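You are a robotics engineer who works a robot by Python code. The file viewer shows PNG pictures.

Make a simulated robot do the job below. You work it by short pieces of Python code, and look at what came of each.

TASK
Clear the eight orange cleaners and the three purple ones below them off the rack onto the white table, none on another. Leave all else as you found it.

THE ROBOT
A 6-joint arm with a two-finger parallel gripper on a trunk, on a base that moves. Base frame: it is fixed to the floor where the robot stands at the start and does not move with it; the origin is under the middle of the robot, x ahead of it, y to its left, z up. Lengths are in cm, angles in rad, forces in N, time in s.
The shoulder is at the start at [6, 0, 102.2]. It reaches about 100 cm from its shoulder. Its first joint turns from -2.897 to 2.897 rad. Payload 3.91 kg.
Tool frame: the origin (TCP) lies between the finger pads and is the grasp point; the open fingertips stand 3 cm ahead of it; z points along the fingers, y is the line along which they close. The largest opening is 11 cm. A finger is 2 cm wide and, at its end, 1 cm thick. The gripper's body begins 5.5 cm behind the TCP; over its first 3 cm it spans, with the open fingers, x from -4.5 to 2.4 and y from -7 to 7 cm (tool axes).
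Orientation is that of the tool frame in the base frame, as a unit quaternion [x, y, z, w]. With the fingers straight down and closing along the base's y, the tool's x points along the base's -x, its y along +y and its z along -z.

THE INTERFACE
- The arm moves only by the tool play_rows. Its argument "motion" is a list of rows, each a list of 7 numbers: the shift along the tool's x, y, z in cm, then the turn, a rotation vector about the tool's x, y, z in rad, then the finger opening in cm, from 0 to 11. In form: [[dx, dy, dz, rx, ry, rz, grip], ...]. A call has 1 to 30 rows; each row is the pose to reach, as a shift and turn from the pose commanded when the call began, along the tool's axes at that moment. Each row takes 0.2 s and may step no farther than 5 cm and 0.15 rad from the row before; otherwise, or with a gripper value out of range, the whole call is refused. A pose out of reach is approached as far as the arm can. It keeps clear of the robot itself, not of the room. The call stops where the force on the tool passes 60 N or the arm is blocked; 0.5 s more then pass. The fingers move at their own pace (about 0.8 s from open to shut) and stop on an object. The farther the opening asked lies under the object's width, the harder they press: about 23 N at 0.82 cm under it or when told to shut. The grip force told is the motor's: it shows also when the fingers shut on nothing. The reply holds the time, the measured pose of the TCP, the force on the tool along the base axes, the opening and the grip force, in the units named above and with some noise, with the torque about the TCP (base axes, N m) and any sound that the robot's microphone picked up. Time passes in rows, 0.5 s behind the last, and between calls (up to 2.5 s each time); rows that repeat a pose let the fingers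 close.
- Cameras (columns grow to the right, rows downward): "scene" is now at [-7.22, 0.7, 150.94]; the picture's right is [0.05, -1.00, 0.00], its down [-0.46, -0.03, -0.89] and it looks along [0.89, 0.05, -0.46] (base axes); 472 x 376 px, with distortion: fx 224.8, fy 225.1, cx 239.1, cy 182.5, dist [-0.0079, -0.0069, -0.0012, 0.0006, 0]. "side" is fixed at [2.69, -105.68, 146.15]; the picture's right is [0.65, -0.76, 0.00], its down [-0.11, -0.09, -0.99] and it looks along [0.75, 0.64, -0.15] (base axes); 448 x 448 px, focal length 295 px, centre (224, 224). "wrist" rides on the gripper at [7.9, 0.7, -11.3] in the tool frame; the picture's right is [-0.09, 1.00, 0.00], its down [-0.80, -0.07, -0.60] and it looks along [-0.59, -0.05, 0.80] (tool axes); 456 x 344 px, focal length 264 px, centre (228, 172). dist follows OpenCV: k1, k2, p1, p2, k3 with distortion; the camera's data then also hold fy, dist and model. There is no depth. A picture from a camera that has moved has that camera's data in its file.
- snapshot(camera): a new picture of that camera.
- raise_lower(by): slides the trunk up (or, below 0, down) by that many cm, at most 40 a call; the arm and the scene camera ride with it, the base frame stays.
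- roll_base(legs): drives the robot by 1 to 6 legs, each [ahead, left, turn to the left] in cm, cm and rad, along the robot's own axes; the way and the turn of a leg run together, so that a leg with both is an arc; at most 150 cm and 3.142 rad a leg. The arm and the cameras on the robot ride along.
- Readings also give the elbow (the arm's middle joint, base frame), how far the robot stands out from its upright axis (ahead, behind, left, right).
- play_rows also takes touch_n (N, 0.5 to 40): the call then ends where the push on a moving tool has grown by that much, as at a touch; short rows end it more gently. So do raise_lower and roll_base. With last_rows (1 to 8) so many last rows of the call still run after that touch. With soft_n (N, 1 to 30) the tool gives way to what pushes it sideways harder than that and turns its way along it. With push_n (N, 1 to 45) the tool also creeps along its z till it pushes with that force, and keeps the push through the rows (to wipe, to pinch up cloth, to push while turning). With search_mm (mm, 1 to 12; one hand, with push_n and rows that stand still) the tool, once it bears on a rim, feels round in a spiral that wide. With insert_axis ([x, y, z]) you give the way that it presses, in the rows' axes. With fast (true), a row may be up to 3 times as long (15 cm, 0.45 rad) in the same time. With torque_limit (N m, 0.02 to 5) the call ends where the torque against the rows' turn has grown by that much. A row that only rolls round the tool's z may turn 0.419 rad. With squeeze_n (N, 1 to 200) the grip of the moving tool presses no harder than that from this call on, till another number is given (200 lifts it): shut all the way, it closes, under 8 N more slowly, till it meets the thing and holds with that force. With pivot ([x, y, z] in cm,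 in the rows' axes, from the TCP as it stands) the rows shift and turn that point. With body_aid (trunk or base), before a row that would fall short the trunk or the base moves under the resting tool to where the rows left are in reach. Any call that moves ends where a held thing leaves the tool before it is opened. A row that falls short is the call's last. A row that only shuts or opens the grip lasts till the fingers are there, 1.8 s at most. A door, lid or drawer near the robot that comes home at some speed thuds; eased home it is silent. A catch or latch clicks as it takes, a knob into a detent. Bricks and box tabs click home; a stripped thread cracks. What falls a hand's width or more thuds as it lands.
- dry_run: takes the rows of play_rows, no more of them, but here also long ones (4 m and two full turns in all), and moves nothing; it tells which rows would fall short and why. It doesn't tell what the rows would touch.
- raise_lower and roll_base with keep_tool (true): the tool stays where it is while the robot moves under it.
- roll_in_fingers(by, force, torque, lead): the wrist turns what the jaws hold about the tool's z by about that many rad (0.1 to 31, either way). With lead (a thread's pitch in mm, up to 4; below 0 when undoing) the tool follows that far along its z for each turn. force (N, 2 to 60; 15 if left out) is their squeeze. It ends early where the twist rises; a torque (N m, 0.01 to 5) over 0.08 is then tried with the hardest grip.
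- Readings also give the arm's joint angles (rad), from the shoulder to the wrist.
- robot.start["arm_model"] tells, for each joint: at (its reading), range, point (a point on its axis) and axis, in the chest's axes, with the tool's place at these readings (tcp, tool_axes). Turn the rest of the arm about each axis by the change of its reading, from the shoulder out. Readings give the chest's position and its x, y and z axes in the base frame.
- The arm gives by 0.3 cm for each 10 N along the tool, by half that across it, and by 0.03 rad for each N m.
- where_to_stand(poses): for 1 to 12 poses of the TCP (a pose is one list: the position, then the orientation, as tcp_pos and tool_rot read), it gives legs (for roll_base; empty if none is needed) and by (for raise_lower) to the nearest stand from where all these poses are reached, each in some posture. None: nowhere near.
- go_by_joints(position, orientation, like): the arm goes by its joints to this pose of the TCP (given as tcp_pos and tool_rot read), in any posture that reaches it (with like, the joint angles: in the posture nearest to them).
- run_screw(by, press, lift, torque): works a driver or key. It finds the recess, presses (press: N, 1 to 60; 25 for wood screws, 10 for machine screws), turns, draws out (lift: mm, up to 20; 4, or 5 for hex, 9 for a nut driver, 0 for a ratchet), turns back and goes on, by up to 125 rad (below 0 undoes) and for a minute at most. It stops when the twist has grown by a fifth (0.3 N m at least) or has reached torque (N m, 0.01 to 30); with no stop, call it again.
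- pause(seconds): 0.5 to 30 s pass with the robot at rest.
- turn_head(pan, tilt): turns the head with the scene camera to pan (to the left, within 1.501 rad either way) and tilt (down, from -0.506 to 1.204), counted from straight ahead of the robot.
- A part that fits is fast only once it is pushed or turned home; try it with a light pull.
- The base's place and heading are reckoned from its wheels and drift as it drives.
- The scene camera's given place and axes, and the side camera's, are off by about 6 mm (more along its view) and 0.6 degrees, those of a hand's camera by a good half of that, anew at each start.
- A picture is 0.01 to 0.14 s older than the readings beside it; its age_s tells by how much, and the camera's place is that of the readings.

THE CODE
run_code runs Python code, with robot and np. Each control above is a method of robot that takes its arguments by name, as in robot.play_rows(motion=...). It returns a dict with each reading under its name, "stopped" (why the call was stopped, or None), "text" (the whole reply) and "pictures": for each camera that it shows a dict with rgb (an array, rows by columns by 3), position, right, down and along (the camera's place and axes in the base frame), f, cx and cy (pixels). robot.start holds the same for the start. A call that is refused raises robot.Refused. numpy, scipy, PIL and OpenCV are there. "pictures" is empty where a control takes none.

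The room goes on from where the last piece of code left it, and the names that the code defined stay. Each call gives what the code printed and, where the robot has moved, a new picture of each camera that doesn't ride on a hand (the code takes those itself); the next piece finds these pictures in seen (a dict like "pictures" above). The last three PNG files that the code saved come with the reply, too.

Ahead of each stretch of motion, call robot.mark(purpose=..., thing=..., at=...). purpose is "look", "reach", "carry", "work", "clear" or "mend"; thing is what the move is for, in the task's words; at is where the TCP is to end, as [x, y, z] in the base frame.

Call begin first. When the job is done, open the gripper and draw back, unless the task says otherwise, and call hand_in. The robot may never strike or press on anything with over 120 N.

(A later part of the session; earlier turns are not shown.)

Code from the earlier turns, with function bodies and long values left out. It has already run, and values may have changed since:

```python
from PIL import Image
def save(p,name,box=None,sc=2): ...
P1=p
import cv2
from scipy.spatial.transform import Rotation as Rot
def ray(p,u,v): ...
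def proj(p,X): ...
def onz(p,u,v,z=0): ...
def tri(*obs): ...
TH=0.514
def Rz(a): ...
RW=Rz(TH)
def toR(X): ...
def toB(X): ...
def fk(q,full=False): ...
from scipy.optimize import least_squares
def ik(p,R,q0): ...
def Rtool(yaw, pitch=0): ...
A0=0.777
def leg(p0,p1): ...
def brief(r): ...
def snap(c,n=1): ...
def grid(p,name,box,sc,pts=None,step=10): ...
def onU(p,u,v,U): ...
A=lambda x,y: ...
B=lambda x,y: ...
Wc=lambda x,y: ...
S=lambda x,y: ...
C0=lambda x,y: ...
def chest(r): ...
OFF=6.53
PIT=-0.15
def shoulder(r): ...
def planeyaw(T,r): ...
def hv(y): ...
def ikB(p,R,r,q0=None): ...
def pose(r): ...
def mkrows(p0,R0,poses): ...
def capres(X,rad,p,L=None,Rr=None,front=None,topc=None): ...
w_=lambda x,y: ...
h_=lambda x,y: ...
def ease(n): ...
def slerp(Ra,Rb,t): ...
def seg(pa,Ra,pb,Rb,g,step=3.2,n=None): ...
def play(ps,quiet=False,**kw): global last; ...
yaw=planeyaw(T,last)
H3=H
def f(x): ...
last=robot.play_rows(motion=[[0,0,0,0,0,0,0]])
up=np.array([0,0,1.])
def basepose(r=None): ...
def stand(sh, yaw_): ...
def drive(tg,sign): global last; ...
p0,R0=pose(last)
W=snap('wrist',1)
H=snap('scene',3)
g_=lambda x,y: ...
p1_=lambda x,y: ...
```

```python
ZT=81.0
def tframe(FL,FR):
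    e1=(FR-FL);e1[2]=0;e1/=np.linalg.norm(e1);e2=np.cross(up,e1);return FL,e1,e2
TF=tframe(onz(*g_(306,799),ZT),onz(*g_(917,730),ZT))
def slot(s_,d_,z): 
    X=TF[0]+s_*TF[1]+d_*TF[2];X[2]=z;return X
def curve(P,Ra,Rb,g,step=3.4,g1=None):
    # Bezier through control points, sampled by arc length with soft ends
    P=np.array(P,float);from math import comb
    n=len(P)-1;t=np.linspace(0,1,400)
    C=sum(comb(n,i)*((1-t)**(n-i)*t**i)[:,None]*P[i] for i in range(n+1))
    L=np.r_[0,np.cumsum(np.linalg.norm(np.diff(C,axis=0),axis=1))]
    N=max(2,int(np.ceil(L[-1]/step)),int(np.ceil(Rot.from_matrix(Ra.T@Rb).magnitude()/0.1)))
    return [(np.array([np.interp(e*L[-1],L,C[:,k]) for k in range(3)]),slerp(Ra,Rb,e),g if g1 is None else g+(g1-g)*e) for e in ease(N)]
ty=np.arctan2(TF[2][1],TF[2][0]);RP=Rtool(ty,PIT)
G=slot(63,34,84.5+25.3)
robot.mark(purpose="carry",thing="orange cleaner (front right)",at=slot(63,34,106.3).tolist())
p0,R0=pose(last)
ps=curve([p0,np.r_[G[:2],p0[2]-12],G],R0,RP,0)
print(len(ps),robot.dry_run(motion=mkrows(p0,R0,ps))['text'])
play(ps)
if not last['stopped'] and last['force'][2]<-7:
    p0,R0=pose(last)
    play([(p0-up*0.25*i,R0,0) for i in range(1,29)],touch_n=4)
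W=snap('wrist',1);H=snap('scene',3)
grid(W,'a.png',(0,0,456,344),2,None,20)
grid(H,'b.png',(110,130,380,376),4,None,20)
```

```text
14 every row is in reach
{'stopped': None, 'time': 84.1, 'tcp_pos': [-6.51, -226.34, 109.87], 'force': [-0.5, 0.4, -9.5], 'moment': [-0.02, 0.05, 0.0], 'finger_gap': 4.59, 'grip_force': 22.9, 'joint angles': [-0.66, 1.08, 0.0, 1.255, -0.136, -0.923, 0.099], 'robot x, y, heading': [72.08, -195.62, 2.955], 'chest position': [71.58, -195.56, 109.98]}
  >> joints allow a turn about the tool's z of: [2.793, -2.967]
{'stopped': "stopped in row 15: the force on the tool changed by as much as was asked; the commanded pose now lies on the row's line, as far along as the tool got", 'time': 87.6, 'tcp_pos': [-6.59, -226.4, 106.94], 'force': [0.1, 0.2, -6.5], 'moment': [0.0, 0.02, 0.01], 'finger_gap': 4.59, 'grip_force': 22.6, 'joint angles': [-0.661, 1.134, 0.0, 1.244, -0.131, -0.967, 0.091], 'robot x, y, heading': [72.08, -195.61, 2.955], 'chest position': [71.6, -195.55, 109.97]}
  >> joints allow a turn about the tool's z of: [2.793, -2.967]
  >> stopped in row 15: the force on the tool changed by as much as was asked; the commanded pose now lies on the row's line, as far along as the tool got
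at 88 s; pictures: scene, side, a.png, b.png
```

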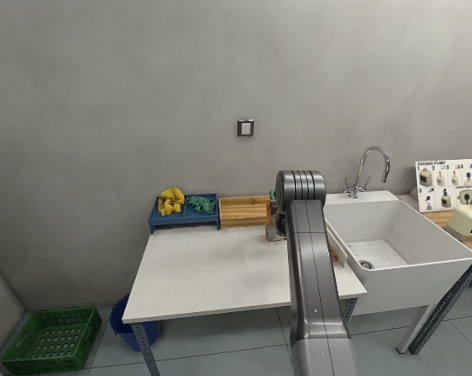

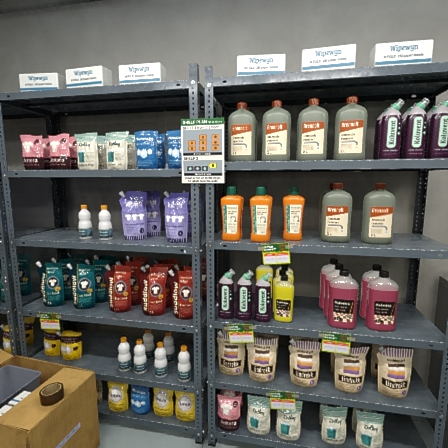

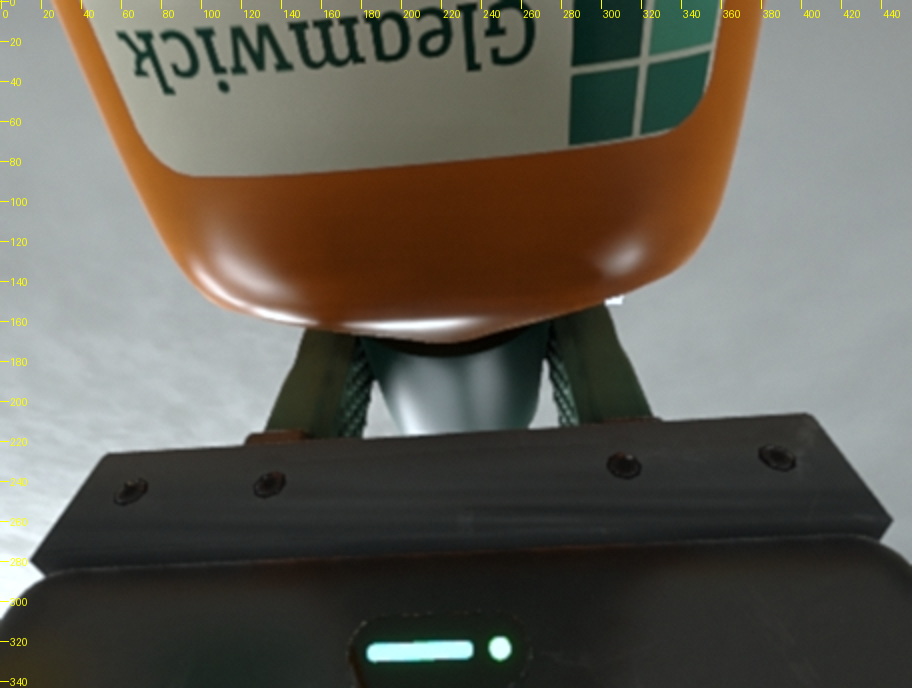

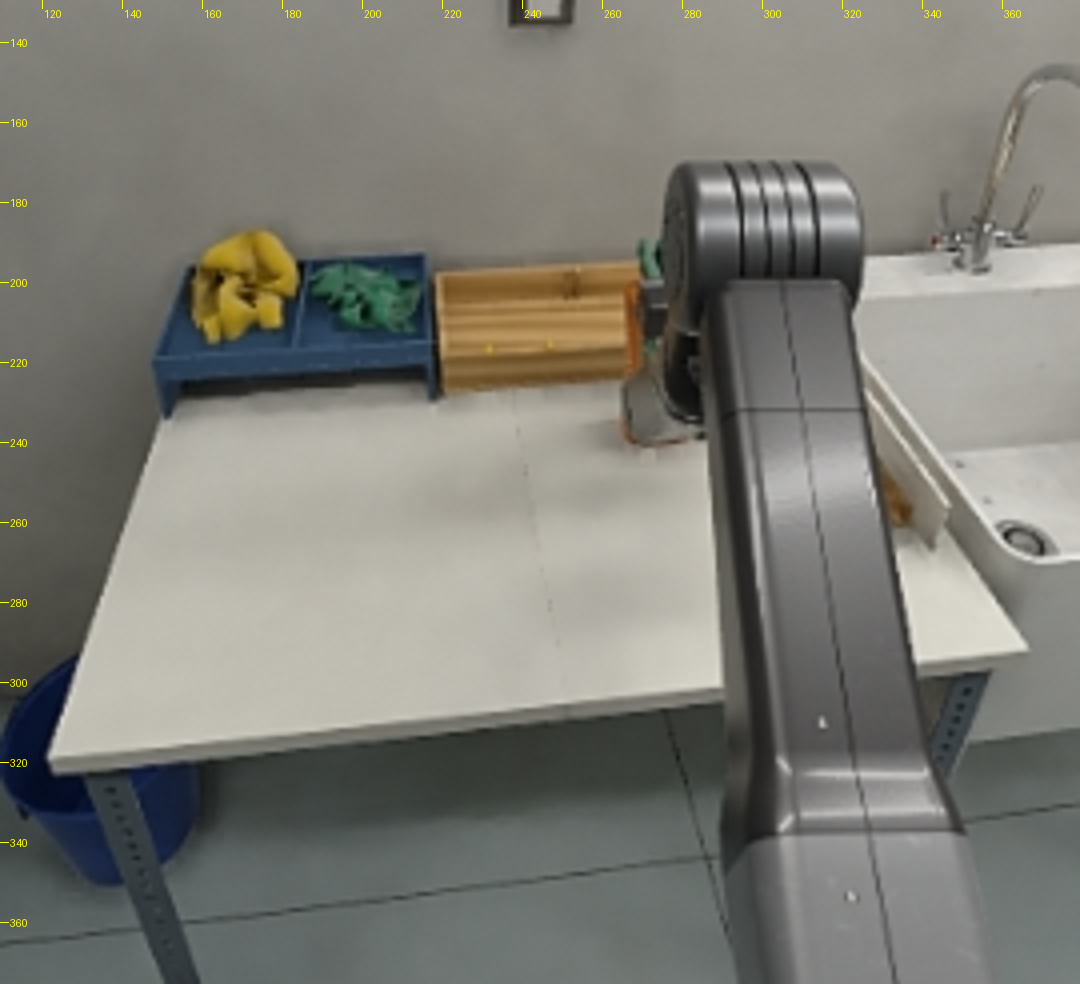

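```python
ZT=81.6
def homepose(z=141,rad=50,pit=PIT):
    y=basepose()[2]+A0;S_=shoulder(last)
    p=S_+rad*hv(y)-OFF*hv(y+np.pi/2);p[2]=z;return p,Rtool(y,pit)
def release(thing,g=8,z=141,rad=50,pit=PIT,g1=None):
    global last
    ph,Rh=homepose(z,rad,pit)
    robot.mark(purpose="clear",thing=thing,at=ph.tolist())
    p0,R0=pose(last)
    play([(p0-0.1*up,R0,g)]*3)
    assert last['finger_gap']>g-0.6
    p0,R0=pose(last);b=-R0[:,2].copy();b[2]=0;b/=np.linalg.norm(b)
    play(curve([p0,p0+10*b+5*up,ph],R0,Rh,g,step=3.8,g1=g1))
release("orange cleaner (front right)")
H=snap('scene',3);HT1=H
grid(H,'b.png',(110,130,380,376),4,None,20)
```

```text
{'stopped': None, 'time': 88.5, 'tcp_pos': [-6.45, -226.28, 106.86], 'force': [-0.4, 0.1, 0.4], 'moment': [-0.01, 0.0, -0.01], 'finger_gap': 7.99, 'grip_force': 0.0, 'joint angles': [-0.658, 1.136, 0.0, 1.243, -0.141, -0.967, 0.098], 'robot x, y, heading': [72.08, -195.62, 2.955], 'chest position': [71.73, -195.48, 110.08]}
  >> mean force: [-0.22, 0.24, -0.58]
  >> joints allow a turn about the tool's z of: [2.793, -2.967]
{'stopped': None, 'time': 92.0, 'tcp_pos': [20.5, -216.78, 140.99], 'force': [-1.1, 0.4, -0.3], 'moment': [0.01, -0.02, -0.03], 'finger_gap': 7.99, 'grip_force': 0.1, 'joint angles': [-0.78, 0.045, 0.0, 1.822, 0.009, -0.449, -0.009], 'robot x, y, heading': [72.08, -195.61, 2.955], 'chest position': [71.74, -195.46, 110.16]}
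  >> joints allow a turn about the tool's z of: [2.967, -2.967]
at 92 s; pictures: scene, side, b.png
```

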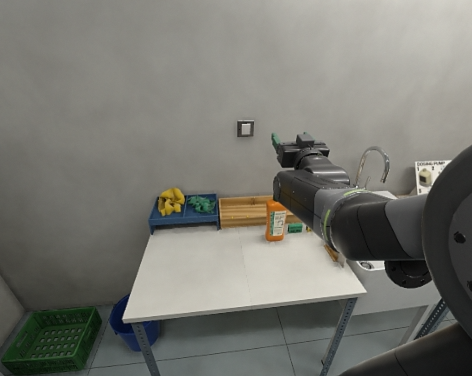

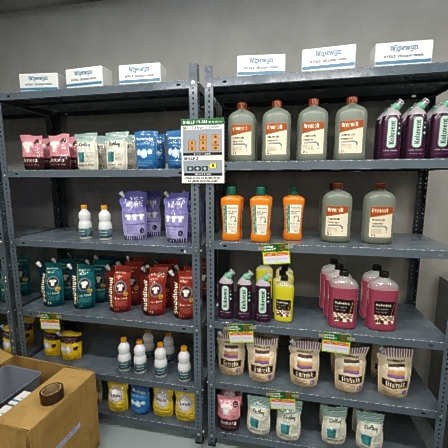

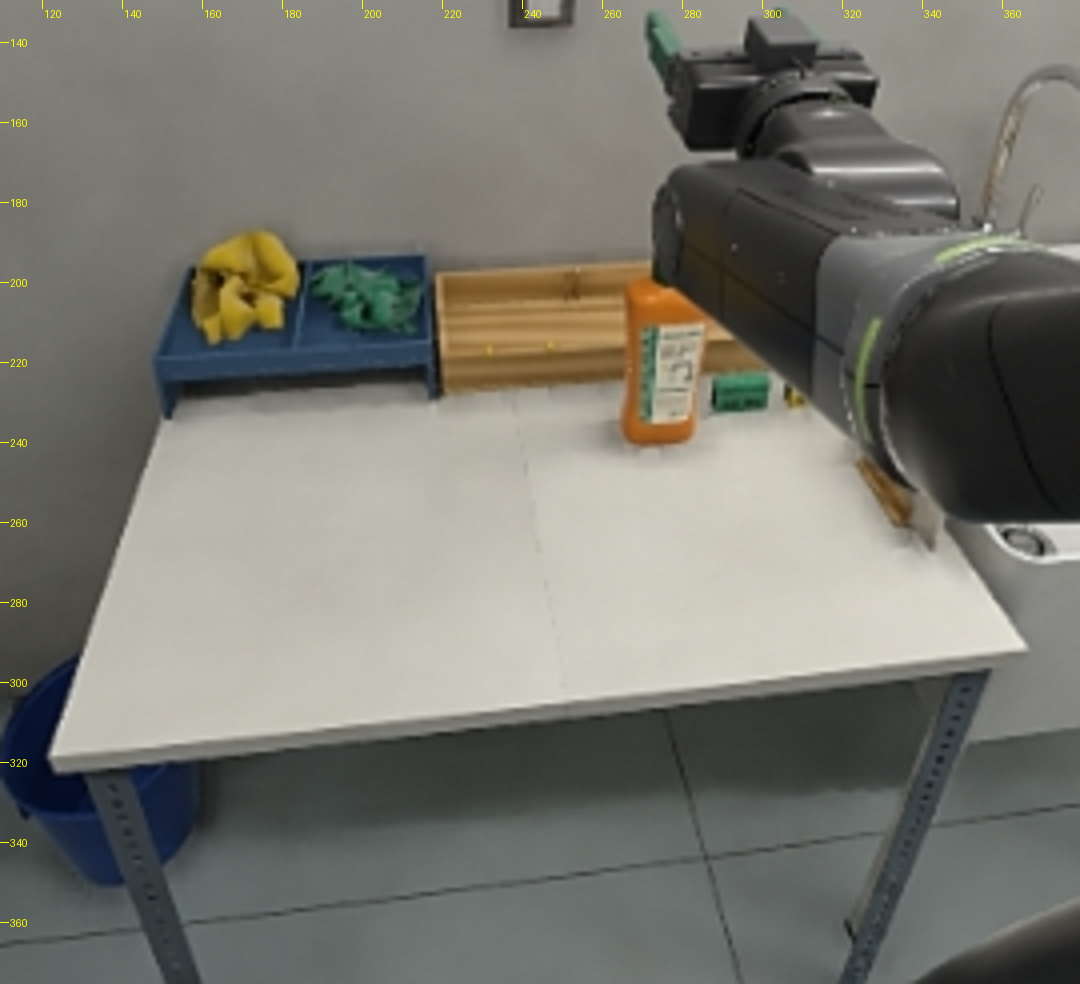

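```python
OW=np.zeros(3)
def toR(X): return (np.array(X,float)-OW)@RW
def toB(X): return RW@np.array(X,float)+OW
def onU(p,u,v,U):
    o,d=ray(p,u,v);o=toR(o);d=d@RW;return o+d*(U-o[0])/d[0]
def setframe(th,Xroom,Xbase):
    global TH,RW,OW
    TH=th;RW=Rz(th);OW=np.array(Xbase,float)-RW@np.array(Xroom,float);OW[2]=0
def roompose(): b=basepose();return np.r_[toR([b[0],b[1],0])[:2],(b[2]-TH+np.pi)%(2*np.pi)-np.pi]
# reference view of the rack in room coordinates
def camroom(p):
    q=dict(p);q['position']=toR(p['position'])
    for k in('right','down','along'): q[k]=np.array(p[k])@RW
    return q
REF_R=camroom(H3)
TF=tframe(onz(H,306/2.5,799/2.5,ZT),onz(H,917/2.5,730/2.5,ZT))
TFL=np.array([-83.5,-246.5,ZT])
setframe(np.arctan2(-TF[2][1],-TF[2][0]),TFL,TF[0]);print(TH,roompose())
REF_T=camroom(H)
robot.mark(purpose="reach",thing="orange cleaner (front middle)",at=toB([95.3,-84.1,141]).tolist())
drive(stand(toB([22,-84.1+OFF,0]),TH),+1)
print(roompose())
W=snap('wrist',3);H=snap('scene',3)
grid(W,'a.png',(0,0,456,344),2.5,None,20)
grid(H,'b.png',(0,0,472,376),2.5,None,20)
```

```text
0.5870464493355261 [ -35.48 -201.61    2.37]
{'stopped': None, 'time': 100.2, 'tcp_pos': [99.91, -41.03, 140.92], 'force': [-0.6, 0.1, 0.1], 'moment': [-0.02, -0.02, -0.04], 'finger_gap': 7.99, 'grip_force': 0.1, 'joint angles': [-0.782, 0.045, 0.0, 1.822, 0.012, -0.449, -0.012], 'robot x, y, heading': [47.48, -59.84, -0.237], 'chest position': [47.59, -59.71, 110.21]}
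  >> cut short: leg 1, 2
aim [ 45.42 -59.38   6.09] took 8.200000000000003
[ 19.25 -74.94  -0.82]
at 100 s; pictures: scene, side, a.png, b.png
```

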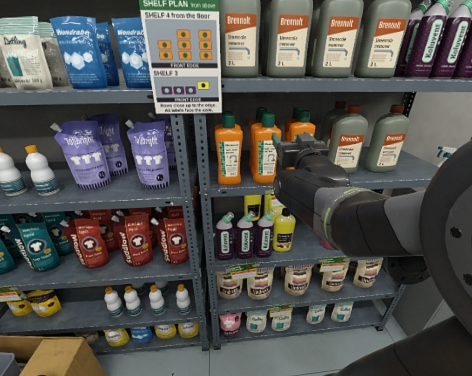

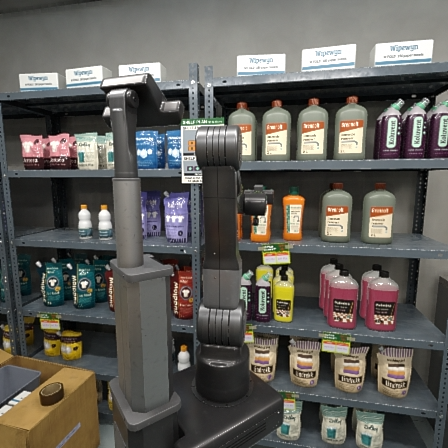

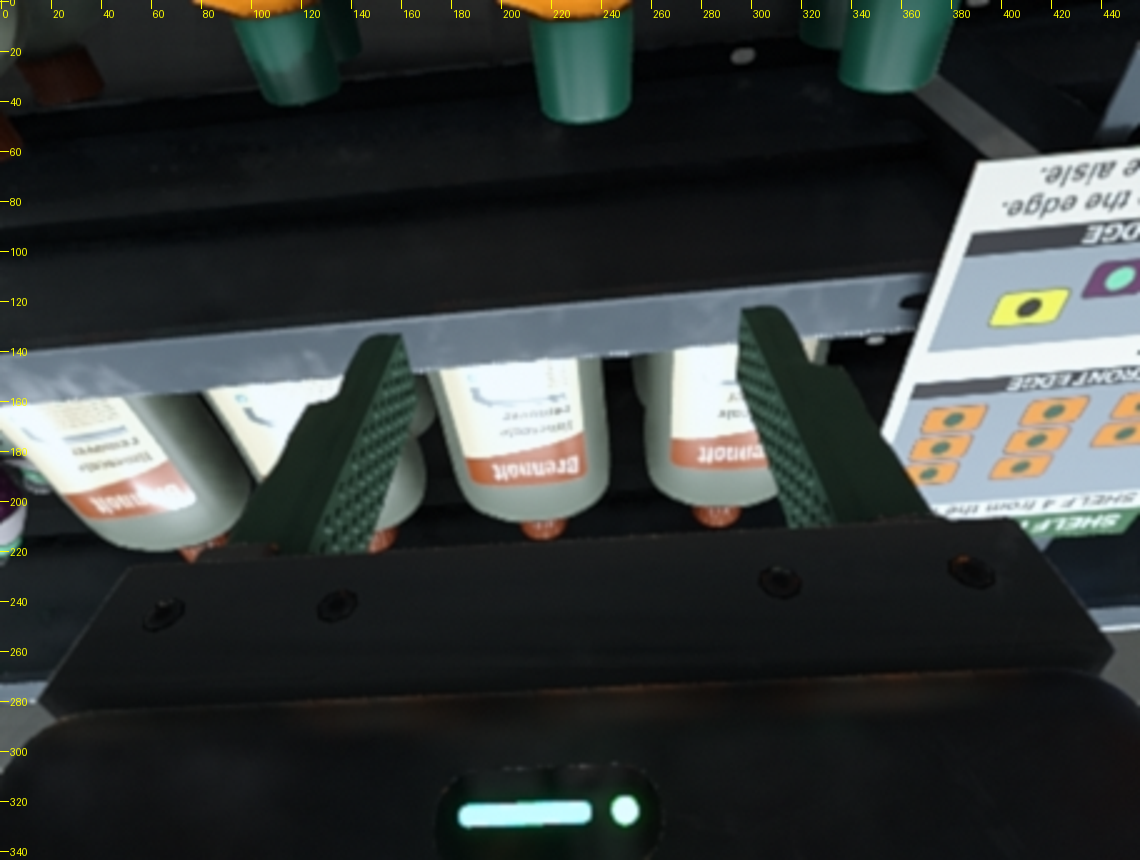

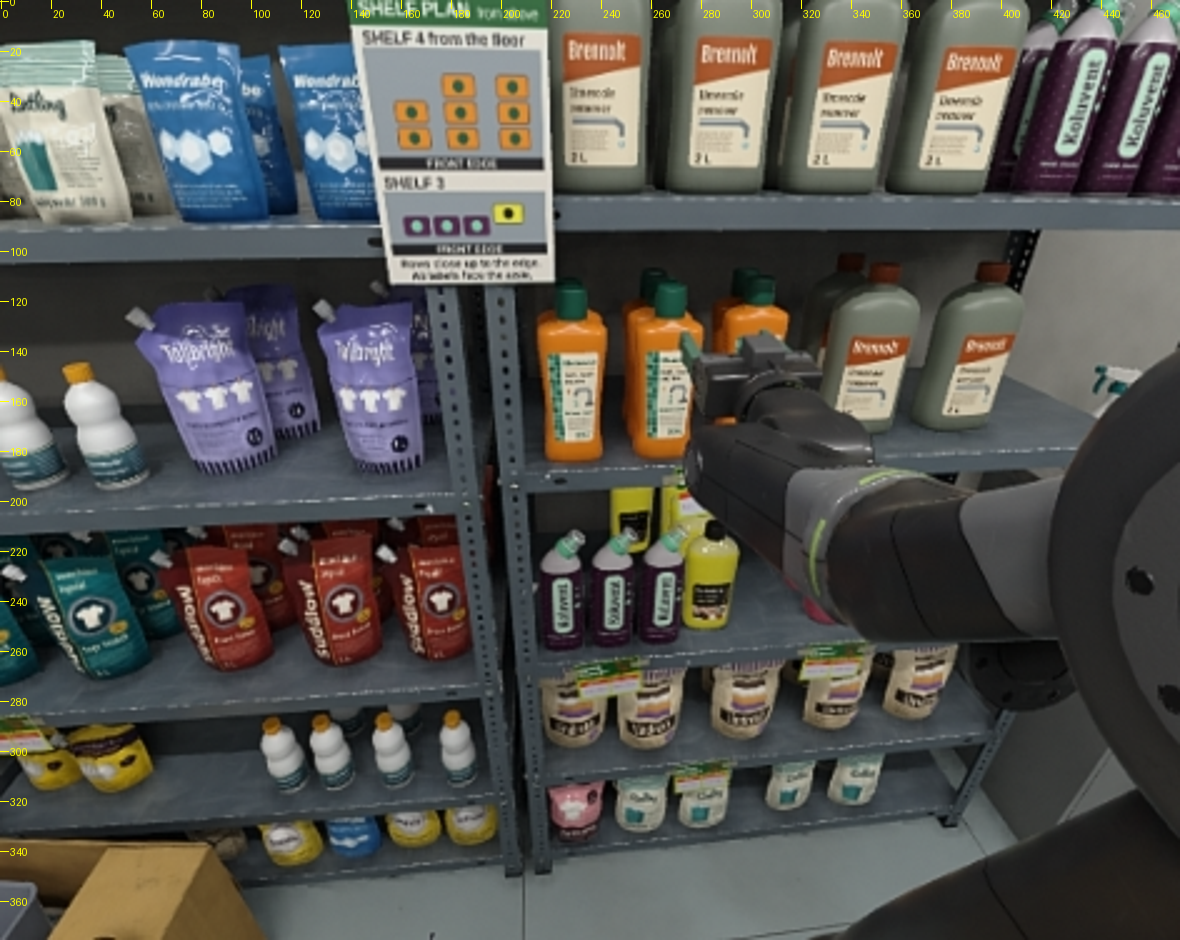

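```python
def gray(p): return np.asarray(p['rgb']).astype(np.float32)
def rect(p,X,ea,eb,half,res=0.25):
    k=np.arange(-half,half+1e-6,res);aa,bb=np.meshgrid(k,k)
    uv=proj(p,(X+aa[...,None]*ea+bb[...,None]*eb).reshape(-1,3)).reshape(len(k),len(k),2)-0.5
    return cv2.remap(gray(p),uv[...,0].astype(np.float32),uv[...,1].astype(np.float32),cv2.INTER_CUBIC)
def planept(p,u,v,ax,val):
    o,d=ray(p,u,v);return o+d*(val-o[ax])/d[ax]
eU,eV,eZ=np.eye(3)
LM_R=[(planept(REF_R,u,v,0,90),eV,eZ) for u,v in [(172,109),(101,109),(158,86),(122,91),(135,50),(108,25),(160,30),(166,200),(148,208),(125,207),(216,277),(180,280),(166,282),(160,105),(130,105),(236,316),(186,354),(194,352),(312,263)]]
def localize(Hp,REF,LM,verbose=True):
    for it,srch in enumerate((16,4)):
        cur=camroom(Hp);obs=[]
        for X,ea,eb in LM:
            t=rect(REF,X,ea,eb,6);im=rect(cur,X,ea,eb,6+srch)
            m=cv2.matchTemplate(im,t,cv2.TM_CCOEFF_NORMED);_,sc_,_,(i,j)=cv2.minMaxLoc(m)
            if sc_>0.7: obs.append((X,proj(cur,X+(i*.25-srch)*ea+(j*.25-srch)*eb)[0],sc_))
        Xs=np.array([o[0] for o in obs]);uv=np.array([o[1] for o in obs]);c=Xs.mean(0);cb=toB(c)
        def f(x): return (proj(Hp,(Xs-c)@Rz(TH+x[0]).T+cb+[x[1],x[2],0])-uv).ravel()
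        o=least_squares(f,[0,0,0],loss='soft_l1',f_scale=0.5,x_scale=[.01,1,1])
        o=least_squares(f,o.x,loss='cauchy',f_scale=0.5,x_scale=[.01,1,1])
        setframe(TH+o.x[0],c,cb+[o.x[1],o.x[2],0])
        if verbose: print('loc',len(obs),o.x,np.linalg.norm(o.fun.reshape(-1,2),axis=1).round(1))
    print('room pose',roompose(),round(roompose()[2],3))
localize(H,REF_R,LM_R)
def capfit(W,L,Rr,front,guess):
    def f(x): return np.r_[3*capres(x,2.29,W,w_(*L),w_(*Rr),w_(*front)),3*(x[2]-143.4)]
    o=least_squares(f,toB(guess));print('cap',toR(o.x),o.fun);return o.x
C=capfit(W,(537,70),(632,65),(583,124),[95,-84,143.4])
capfit(W,(250,62),(333,55),(292,105),[103,-100,143.4])
capfit(W,(843,35),(947,35),(888,93),[95,-69,143.4])
print('lip',[toR(onz(W,*w_(*q),151.4)) for q in [(5,352),(460,312),(925,273)]],'plan corner',toR(onz(W,*w_(977,161),145.3)))
grid(H,'b.png',(0,0,472,376),2.5,proj(H,[toB(l[0]) for l in LM_R]+[C]),20)
```

```text
loc 15 [-0.06  5.85 -1.21] [0.4 0.9 0.5 1.5 1.5 0.5 0.3 6.9 0.2 1.2 0.4 0.6 0.6 1.  0.1]
loc 18 [-0.    0.13 -0.12] [0.2 0.2 0.3 0.2 0.3 0.2 0.6 0.5 0.5 7.1 0.3 0.5 0.2 0.2 0.8 0.4 0.7 0.6]
room pose [ 15.9  -75.36  -0.76] -0.759
cap [ 95.38 -83.91 143.4 ] [-0.04 -0.04  0.01  0.01]
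cap [ 102.73 -100.31  143.42] [-0.13 -0.13  0.05  0.05]
cap [ 95.43 -69.26 143.41] [-0.1  -0.1   0.04  0.04]
lip [array([  90.41, -116.91,  151.4 ]), array([ 90.35, -91.52, 151.4 ]), array([ 90.11, -67.11, 151.4 ])] plan corner [ 89.48 -66.84 145.3 ]
at 100 s; pictures: b.png
```

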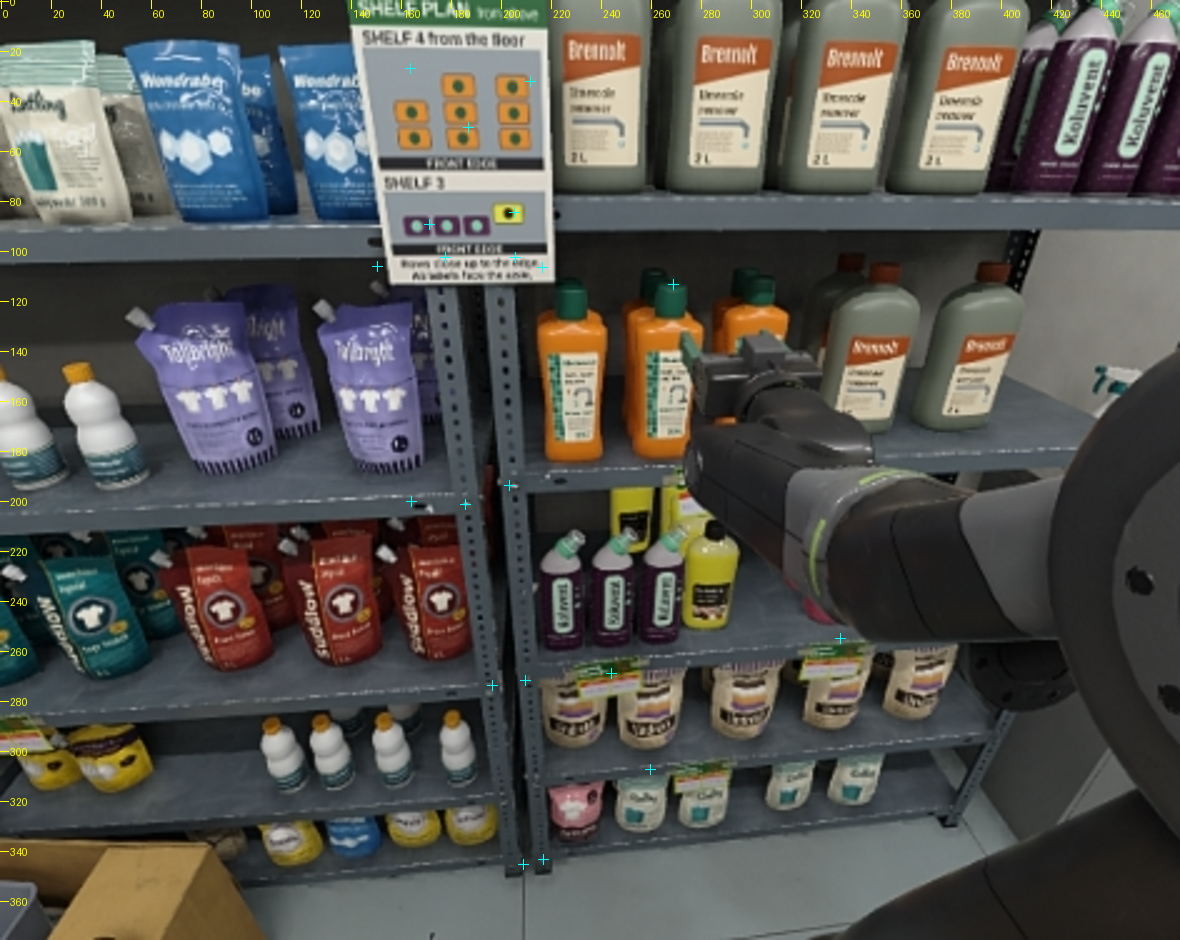

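```python
PB=0.08
T=np.r_[C[:2],128.0]-0.3*hv(TH);RT=Rtool(TH,PB)
robot.mark(purpose="reach",thing="orange cleaner (front middle)",at=T.tolist())
p0,R0=pose(last);pre=T-11*hv(TH)
play(curve([p0,pre-6*hv(TH),pre],R0,RT,9,g1=11))
W=snap('wrist',3)
def ring(T,hw): return [T+k*hw*hv(TH+np.pi/2) for k in(-1,0,1)]
grid(W,'a.png',(0,0,456,344),2.5,proj(W,ring(T,5.5)+ring(T+3*up,5.5)),20)
```

```text
{'stopped': None, 'time': 102.0, 'tcp_pos': [110.85, -33.27, 127.94], 'force': [-0.2, 0.2, -0.1], 'moment': [0.04, -0.01, 0.0], 'finger_gap': 10.76, 'grip_force': 0.0, 'joint angles': [-0.81, 0.433, 0.0, 1.611, 0.127, -0.396, -0.11], 'robot x, y, heading': [47.48, -59.83, -0.237], 'chest position': [47.62, -59.66, 110.21]}
  >> joints allow a turn about the tool's z of: [3.142, -2.793]
at 102 s; pictures: scene, side, a.png
```

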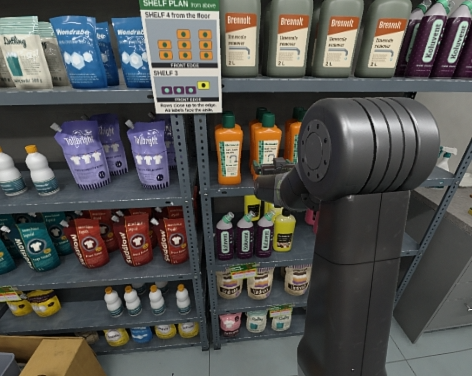

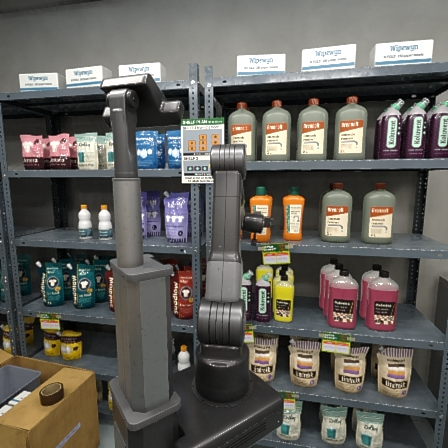

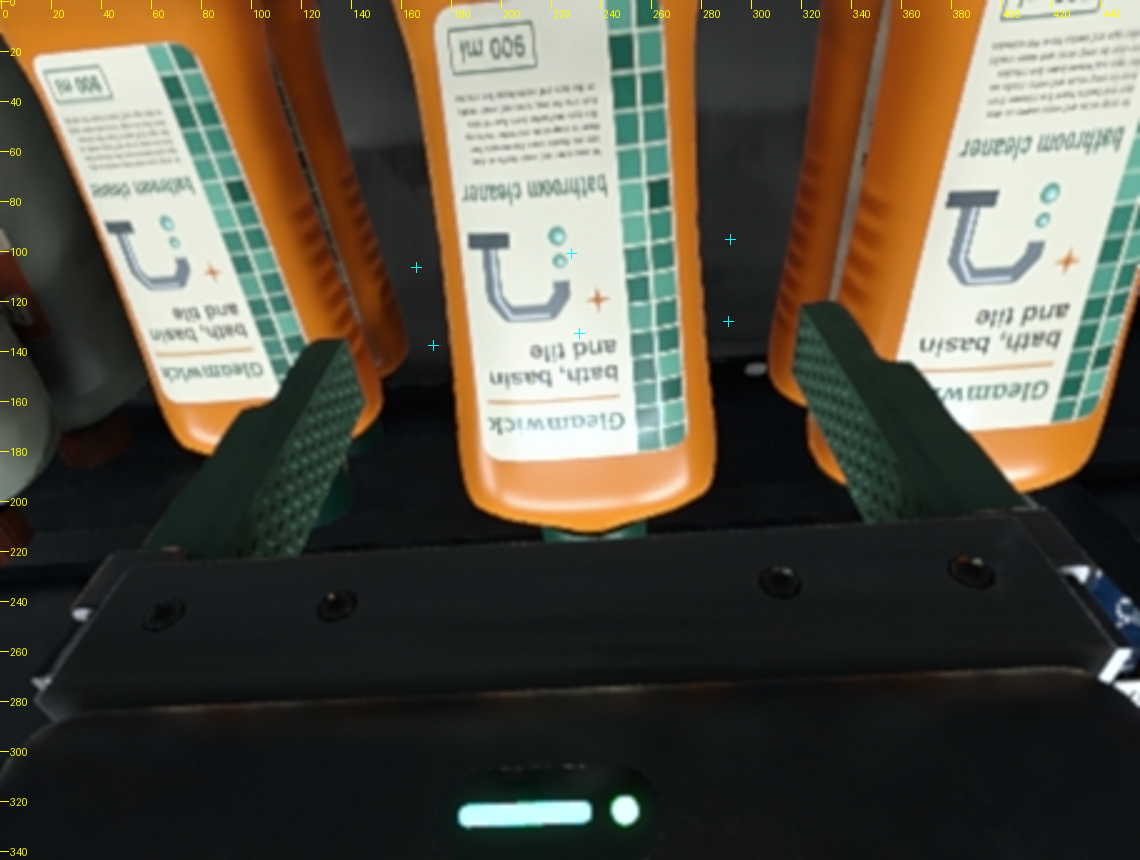

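```python
def grasp(T,RT,thing,dest,g=11,lift=2.4,wlo=8.3,whi=9.9):
    global last,ZG,WG
    p0,R0=pose(last)
    play(seg(p0,R0,T,RT,g,step=2.4))
    assert not last['stopped'] and np.linalg.norm(last['force'])<3
    last=robot.play_rows(motion=[[0,0,0,0,0,0,0]]);brief(last)
    assert wlo<last['finger_gap']<whi
    p0,R0=pose(last);ZG=p0[2];WG=snap('wrist')
    robot.mark(purpose="carry",thing=thing,at=toB(dest).tolist())
    play(seg(p0,R0,p0+lift*up-0.4*hv(TH),R0,0,n=3))
def tslot(s_,d_,z): return np.array([TFL[0]-d_,TFL[1]+s_,z])
grasp(T,RT,"orange cleaner (front middle)",tslot(48,34,94))
W=snap('wrist',1);H=snap('scene',2)
Image.fromarray(np.hstack([WG['rgb'],W['rgb']])).resize((1368,516)).save('a.png')
grid(H,'b.png',(140,40,380,260),4,None,20)
```

```text
{'stopped': None, 'time': 103.7, 'tcp_pos': [120.5, -27.55, 128.32], 'force': [-0.2, -0.3, 0.4], 'moment': [-0.01, 0.01, 0.0], 'finger_gap': 10.76, 'grip_force': 0.2, 'joint angles': [-0.801, 0.648, 0.0, 1.255, 0.162, -0.253, -0.159], 'robot x, y, heading': [47.48, -59.83, -0.237], 'chest position': [47.78, -59.67, 110.04]}
  >> joints allow a turn about the tool's z of: [3.142, -2.793]
{'stopped': None, 'time': 105.3, 'tcp_pos': [120.39, -27.65, 128.28], 'force': [-1.4, -1.9, 0.7], 'moment': [0.04, -0.04, 0.01], 'finger_gap': 9.19, 'grip_force': 22.5, 'joint angles': [-0.801, 0.648, 0.0, 1.257, 0.159, -0.258, -0.157], 'robot x, y, heading': [47.48, -59.83, -0.237], 'chest position': [47.76, -59.71, 110.04]}
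  >> mean force: [-0.16, -0.64, 0.21]
  >> joints allow a turn about the tool's z of: [3.142, -2.793]
{'stopped': None, 'time': 107.0, 'tcp_pos': [120.0, -27.86, 130.52], 'force': [-1.9, 1.0, -8.8], 'moment': [0.03, 0.03, 0.01], 'finger_gap': 9.19, 'grip_force': 23.1, 'joint angles': [-0.801, 0.606, 0.0, 1.243, 0.199, -0.201, -0.197], 'robot x, y, heading': [47.48, -59.83, -0.237], 'chest position': [47.85, -59.64, 110.13]}
  >> joints allow a turn about the tool's z of: [3.142, -2.793]
at 107 s; pictures: scene, side, a.png, b.png
```

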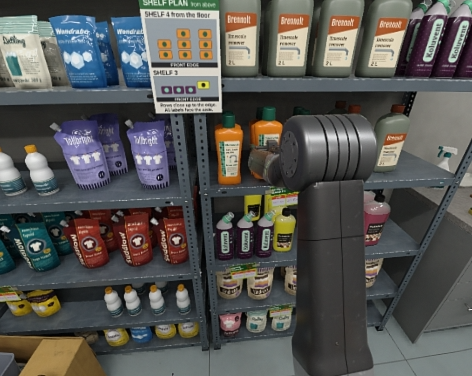

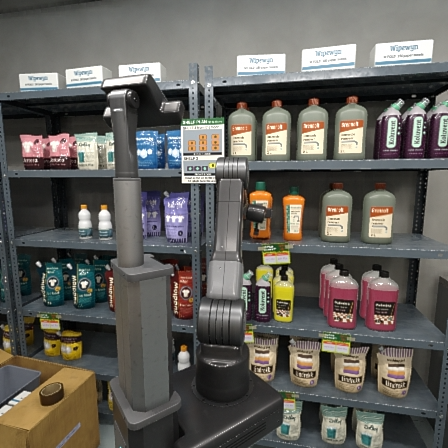

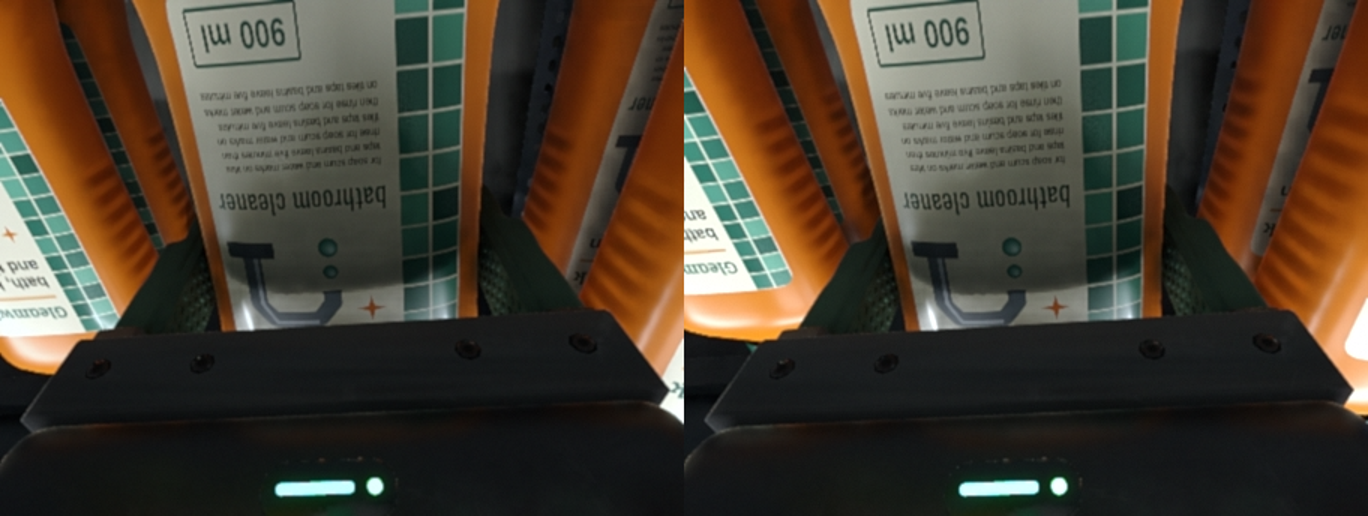

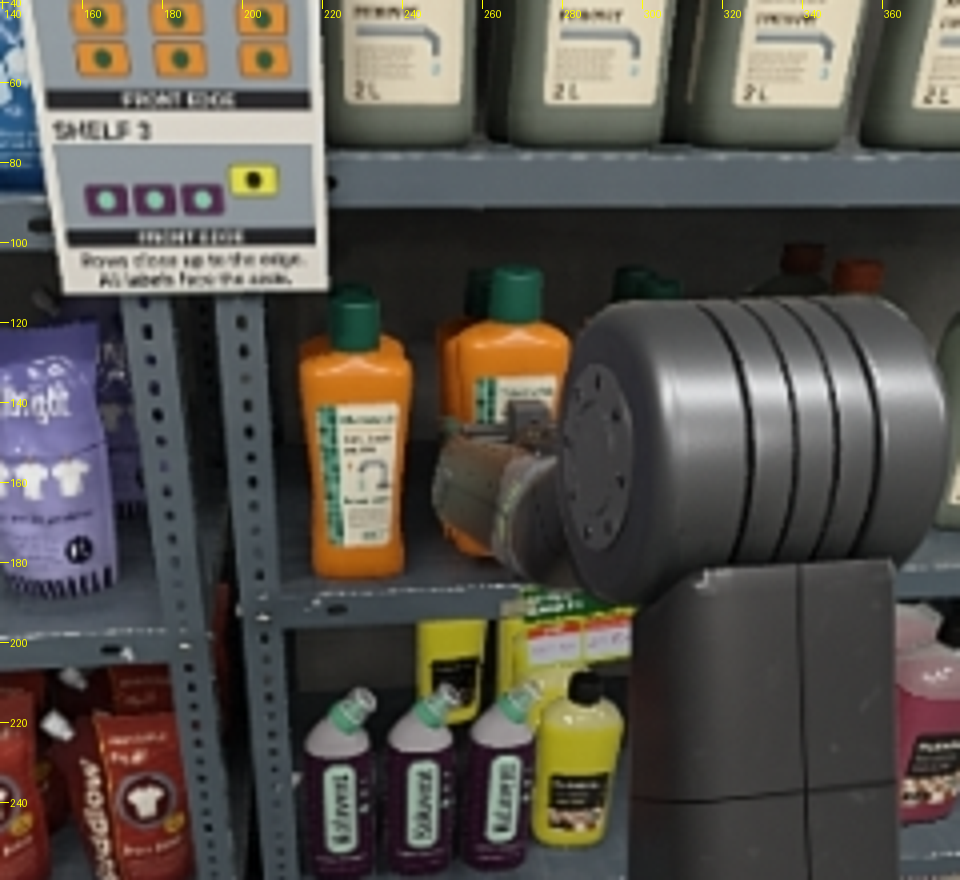

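```python
LM_T=[(planept(REF_T,u,v,2,ZT),eV,eU) for u,v in [(124,318),(363,292),(151,234),(219,229),(341,264),(294,232),(140,320),(352,296)]]
def carry(s_,U=-40,Uout=75):
    p0,R0=pose(last);d=toR(p0)[0]-Uout
    play(seg(p0,R0,p0-d*hv(TH),R0,0))
    assert not last['stopped'] and last['force'][2]<-3
    drive(stand(toB([U,TFL[1]+s_-OFF,0]),TH+np.pi),-1)
    print('dead reckoning',roompose())
def attable(s_,d_):
    global H,W
    W=snap('wrist',1);H=snap('scene',3)
    try: localize(H,REF_T,LM_T)
    except Exception as e: print('loc failed',e)
    Image.fromarray(np.hstack([WG['rgb'],W['rgb']])).save('a.png')
    grid(H,'b.png',(100,130,440,376),3.2,proj(H,[toB(tslot(0,0,ZT)),toB(tslot(90,0,ZT))]+[toB(tslot(s_+i*5,d_+j*3.2,ZT)) for i in(-1,1) for j in(-1,1)]),20)
carry(48);attable(48,34)
```

```text
{'stopped': None, 'time': 108.8, 'tcp_pos': [103.0, -37.62, 130.45], 'force': [0.5, 0.4, -10.2], 'moment': [-0.02, 0.0, -0.01], 'finger_gap': 9.19, 'grip_force': 23.1, 'joint angles': [-0.826, 0.202, 0.0, 1.81, 0.18, -0.367, -0.169], 'robot x, y, heading': [47.48, -59.83, -0.237], 'chest position': [47.74, -59.64, 110.13]}
  >> joints allow a turn about the tool's z of: [3.142, -2.793]
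{'stopped': None, 'time': 117.0, 'tcp_pos': [19.86, -225.79, 130.68], 'force': [0.0, 0.4, -9.6], 'moment': [0.02, -0.02, -0.01], 'finger_gap': 9.19, 'grip_force': 23.1, 'joint angles': [-0.824, 0.201, 0.0, 1.812, 0.176, -0.368, -0.166], 'robot x, y, heading': [74.19, -201.24, 2.945], 'chest position': [74.01, -201.58, 110.15]}
  >> cut short: leg 1, 2
aim [  69.43 -201.6    -3.4 ] took 8.200000000000003
dead reckoning [ -31.47 -211.24    2.42]
loc 8 [ 0.06  5.72 -5.86] [ 0.7 11.7  0.2  1.   0.4 19.8  0.5 22.8]
loc 7 [ 0.01 -0.14  0.01] [ 0.3  8.1  0.3  0.4  0.2  0.4 10.6]
room pose [ -33.73 -207.61    2.36] 2.36
at 117 s; pictures: scene, side, a.png, b.png
```

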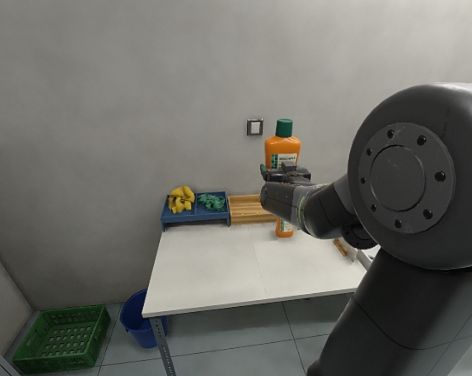

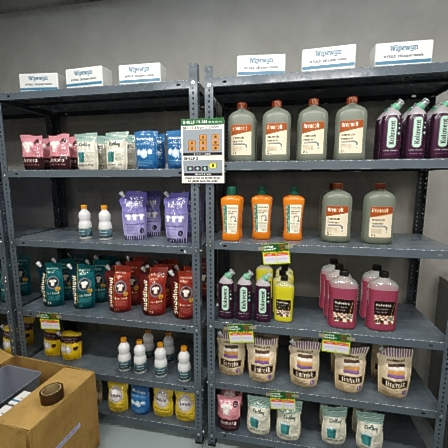

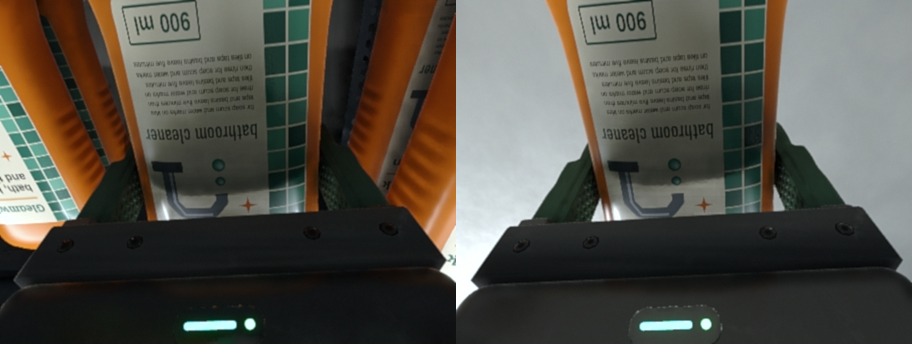

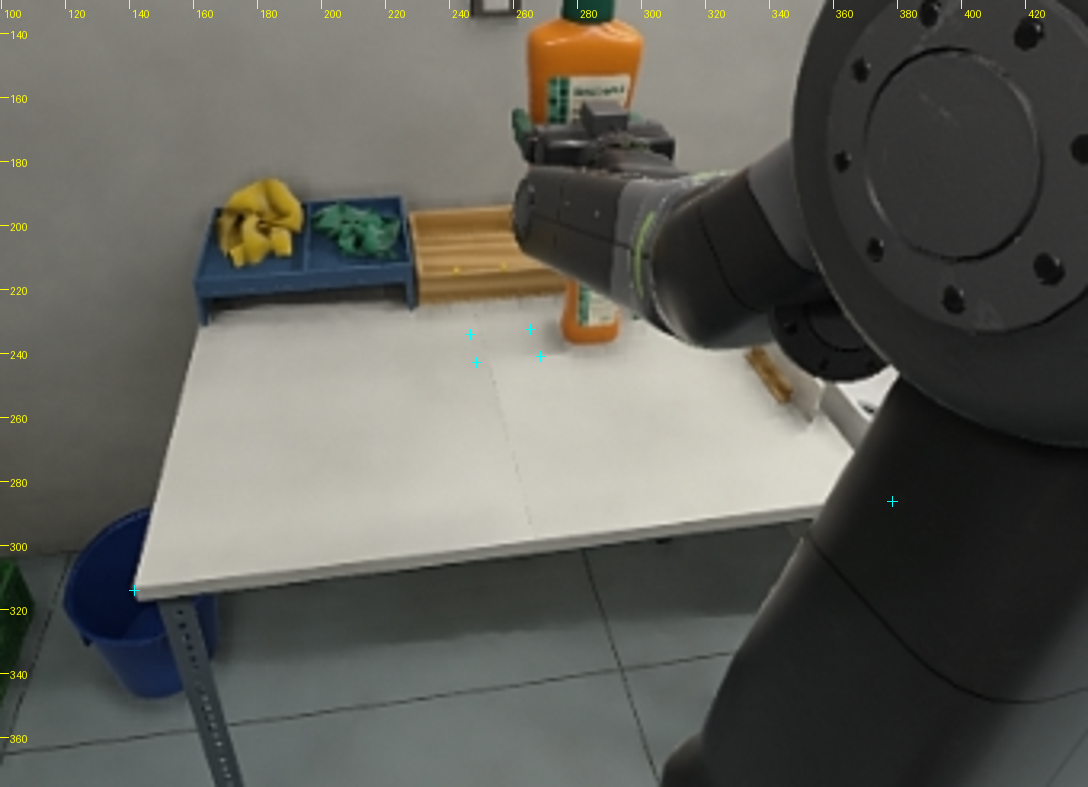

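```python
def place(s_,d_,thing,drop=34.0,pit=PB,tn=4.5):
    G=toB(tslot(s_,d_,ZG-drop));RP=Rtool(TH+np.pi,pit)
    robot.mark(purpose="carry",thing=thing,at=G.tolist())
    p0,R0=pose(last);G1=G+1.2*up;f0=last['force'][2]
    ps=curve([p0,np.r_[G[:2],max(p0[2]-8,G[2]+8)],G1],R0,RP,0)
    d=robot.dry_run(motion=mkrows(p0,R0,ps))['text'];assert 'every row is in reach' in d,d
    play(ps);assert not last['stopped'] and abs(last['force'][2]-f0)<3
    p0,R0=pose(last)
    play([(p0-up*0.3*i,R0,0) for i in range(1,9)],touch_n=tn)
    print('touch z',last['tcp_pos'][2],'expected',G[2])
    assert last['stopped'] and abs(last['tcp_pos'][2]-G[2])<0.9
def release(thing,g=11,z=128.2,rad=50,pit=PB,g1=None):
    ph,Rh=homepose(z,rad,pit)
    robot.mark(purpose="clear",thing=thing,at=ph.tolist())
    p0,R0=pose(last)
    play([(p0-0.1*up,R0,g)]*2)
    assert last['finger_gap']>g-0.6
    p0,R0=pose(last);b=-R0[:,2].copy();b[2]=0;b/=np.linalg.norm(b)
    p1=p0+6.5*b
    ps=[(p0+k*b,R0,g) for k in(1.6,3.9,6.5)]+curve([p1,p1+8*b,ph],R0,Rh,g,step=3.8,g1=g1)
    play(ps)
def tablepic():
    global H
    H=snap('scene',2);grid(H,'c.png',(100,130,440,376),3.2,None,20)
place(48,34,"orange cleaner (front middle)")
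release("orange cleaner (front middle)")
tablepic()
```

```text
{'stopped': None, 'time': 120.3, 'tcp_pos': [-0.77, -239.97, 95.33], 'force': [-0.1, -0.1, -8.7], 'moment': [0.02, 0.01, -0.01], 'finger_gap': 9.19, 'grip_force': 23.5, 'joint angles': [-0.81, 1.258, 0.0, 1.18, 0.044, -0.791, -0.026], 'robot x, y, heading': [74.19, -201.24, 2.945], 'chest position': [73.79, -201.83, 110.12]}
  >> joints allow a turn about the tool's z of: [2.967, -2.967]
{'stopped': "stopped in row 6: the force on the tool changed by as much as was asked; the commanded pose now lies on the row's line, as far along as the tool got", 'time': 121.9, 'tcp_pos': [-0.73, -239.99, 94.13], 'force': [0.7, -0.1, -7.7], 'moment': [0.04, 0.1, -0.01], 'finger_gap': 9.19, 'grip_force': 23.2, 'joint angles': [-0.81, 1.281, 0.0, 1.173, 0.044, -0.803, -0.028], 'robot x, y, heading': [74.19, -201.24, 2.945], 'chest position': [73.83, -201.81, 110.11]}
  >> joints allow a turn about the tool's z of: [2.967, -2.967]
  >> stopped in row 6: the force on the tool changed by as much as was asked; the commanded pose now lies on the row's line, as far along as the tool got
touch z 94.13 expected 94.27999999999999
{'stopped': None, 'time': 123.5, 'tcp_pos': [-0.85, -239.93, 94.11], 'force': [-0.2, -0.8, 0.1], 'moment': [0.01, -0.04, 0.0], 'finger_gap': 10.97, 'grip_force': 0.1, 'joint angles': [-0.806, 1.286, 0.0, 1.171, 0.028, -0.803, -0.017], 'robot x, y, heading': [74.19, -201.24, 2.945], 'chest position': [73.94, -201.61, 110.07]}
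  >> joints allow a turn about the tool's z of: [2.967, -2.967]
{'stopped': None, 'time': 127.7, 'tcp_pos': [22.8, -222.65, 128.13], 'force': [-0.6, -0.9, 0.0], 'moment': [0.02, 0.02, 0.02], 'finger_gap': 10.97, 'grip_force': 0.0, 'joint angles': [-0.791, 0.161, 0.0, 1.972, 0.026, -0.485, -0.024], 'robot x, y, heading': [74.19, -201.24, 2.945], 'chest position': [73.87, -201.52, 110.13]}
  >> joints allow a turn about the tool's z of: [2.967, -2.967]
at 128 s; pictures: scene, side, c.png
```

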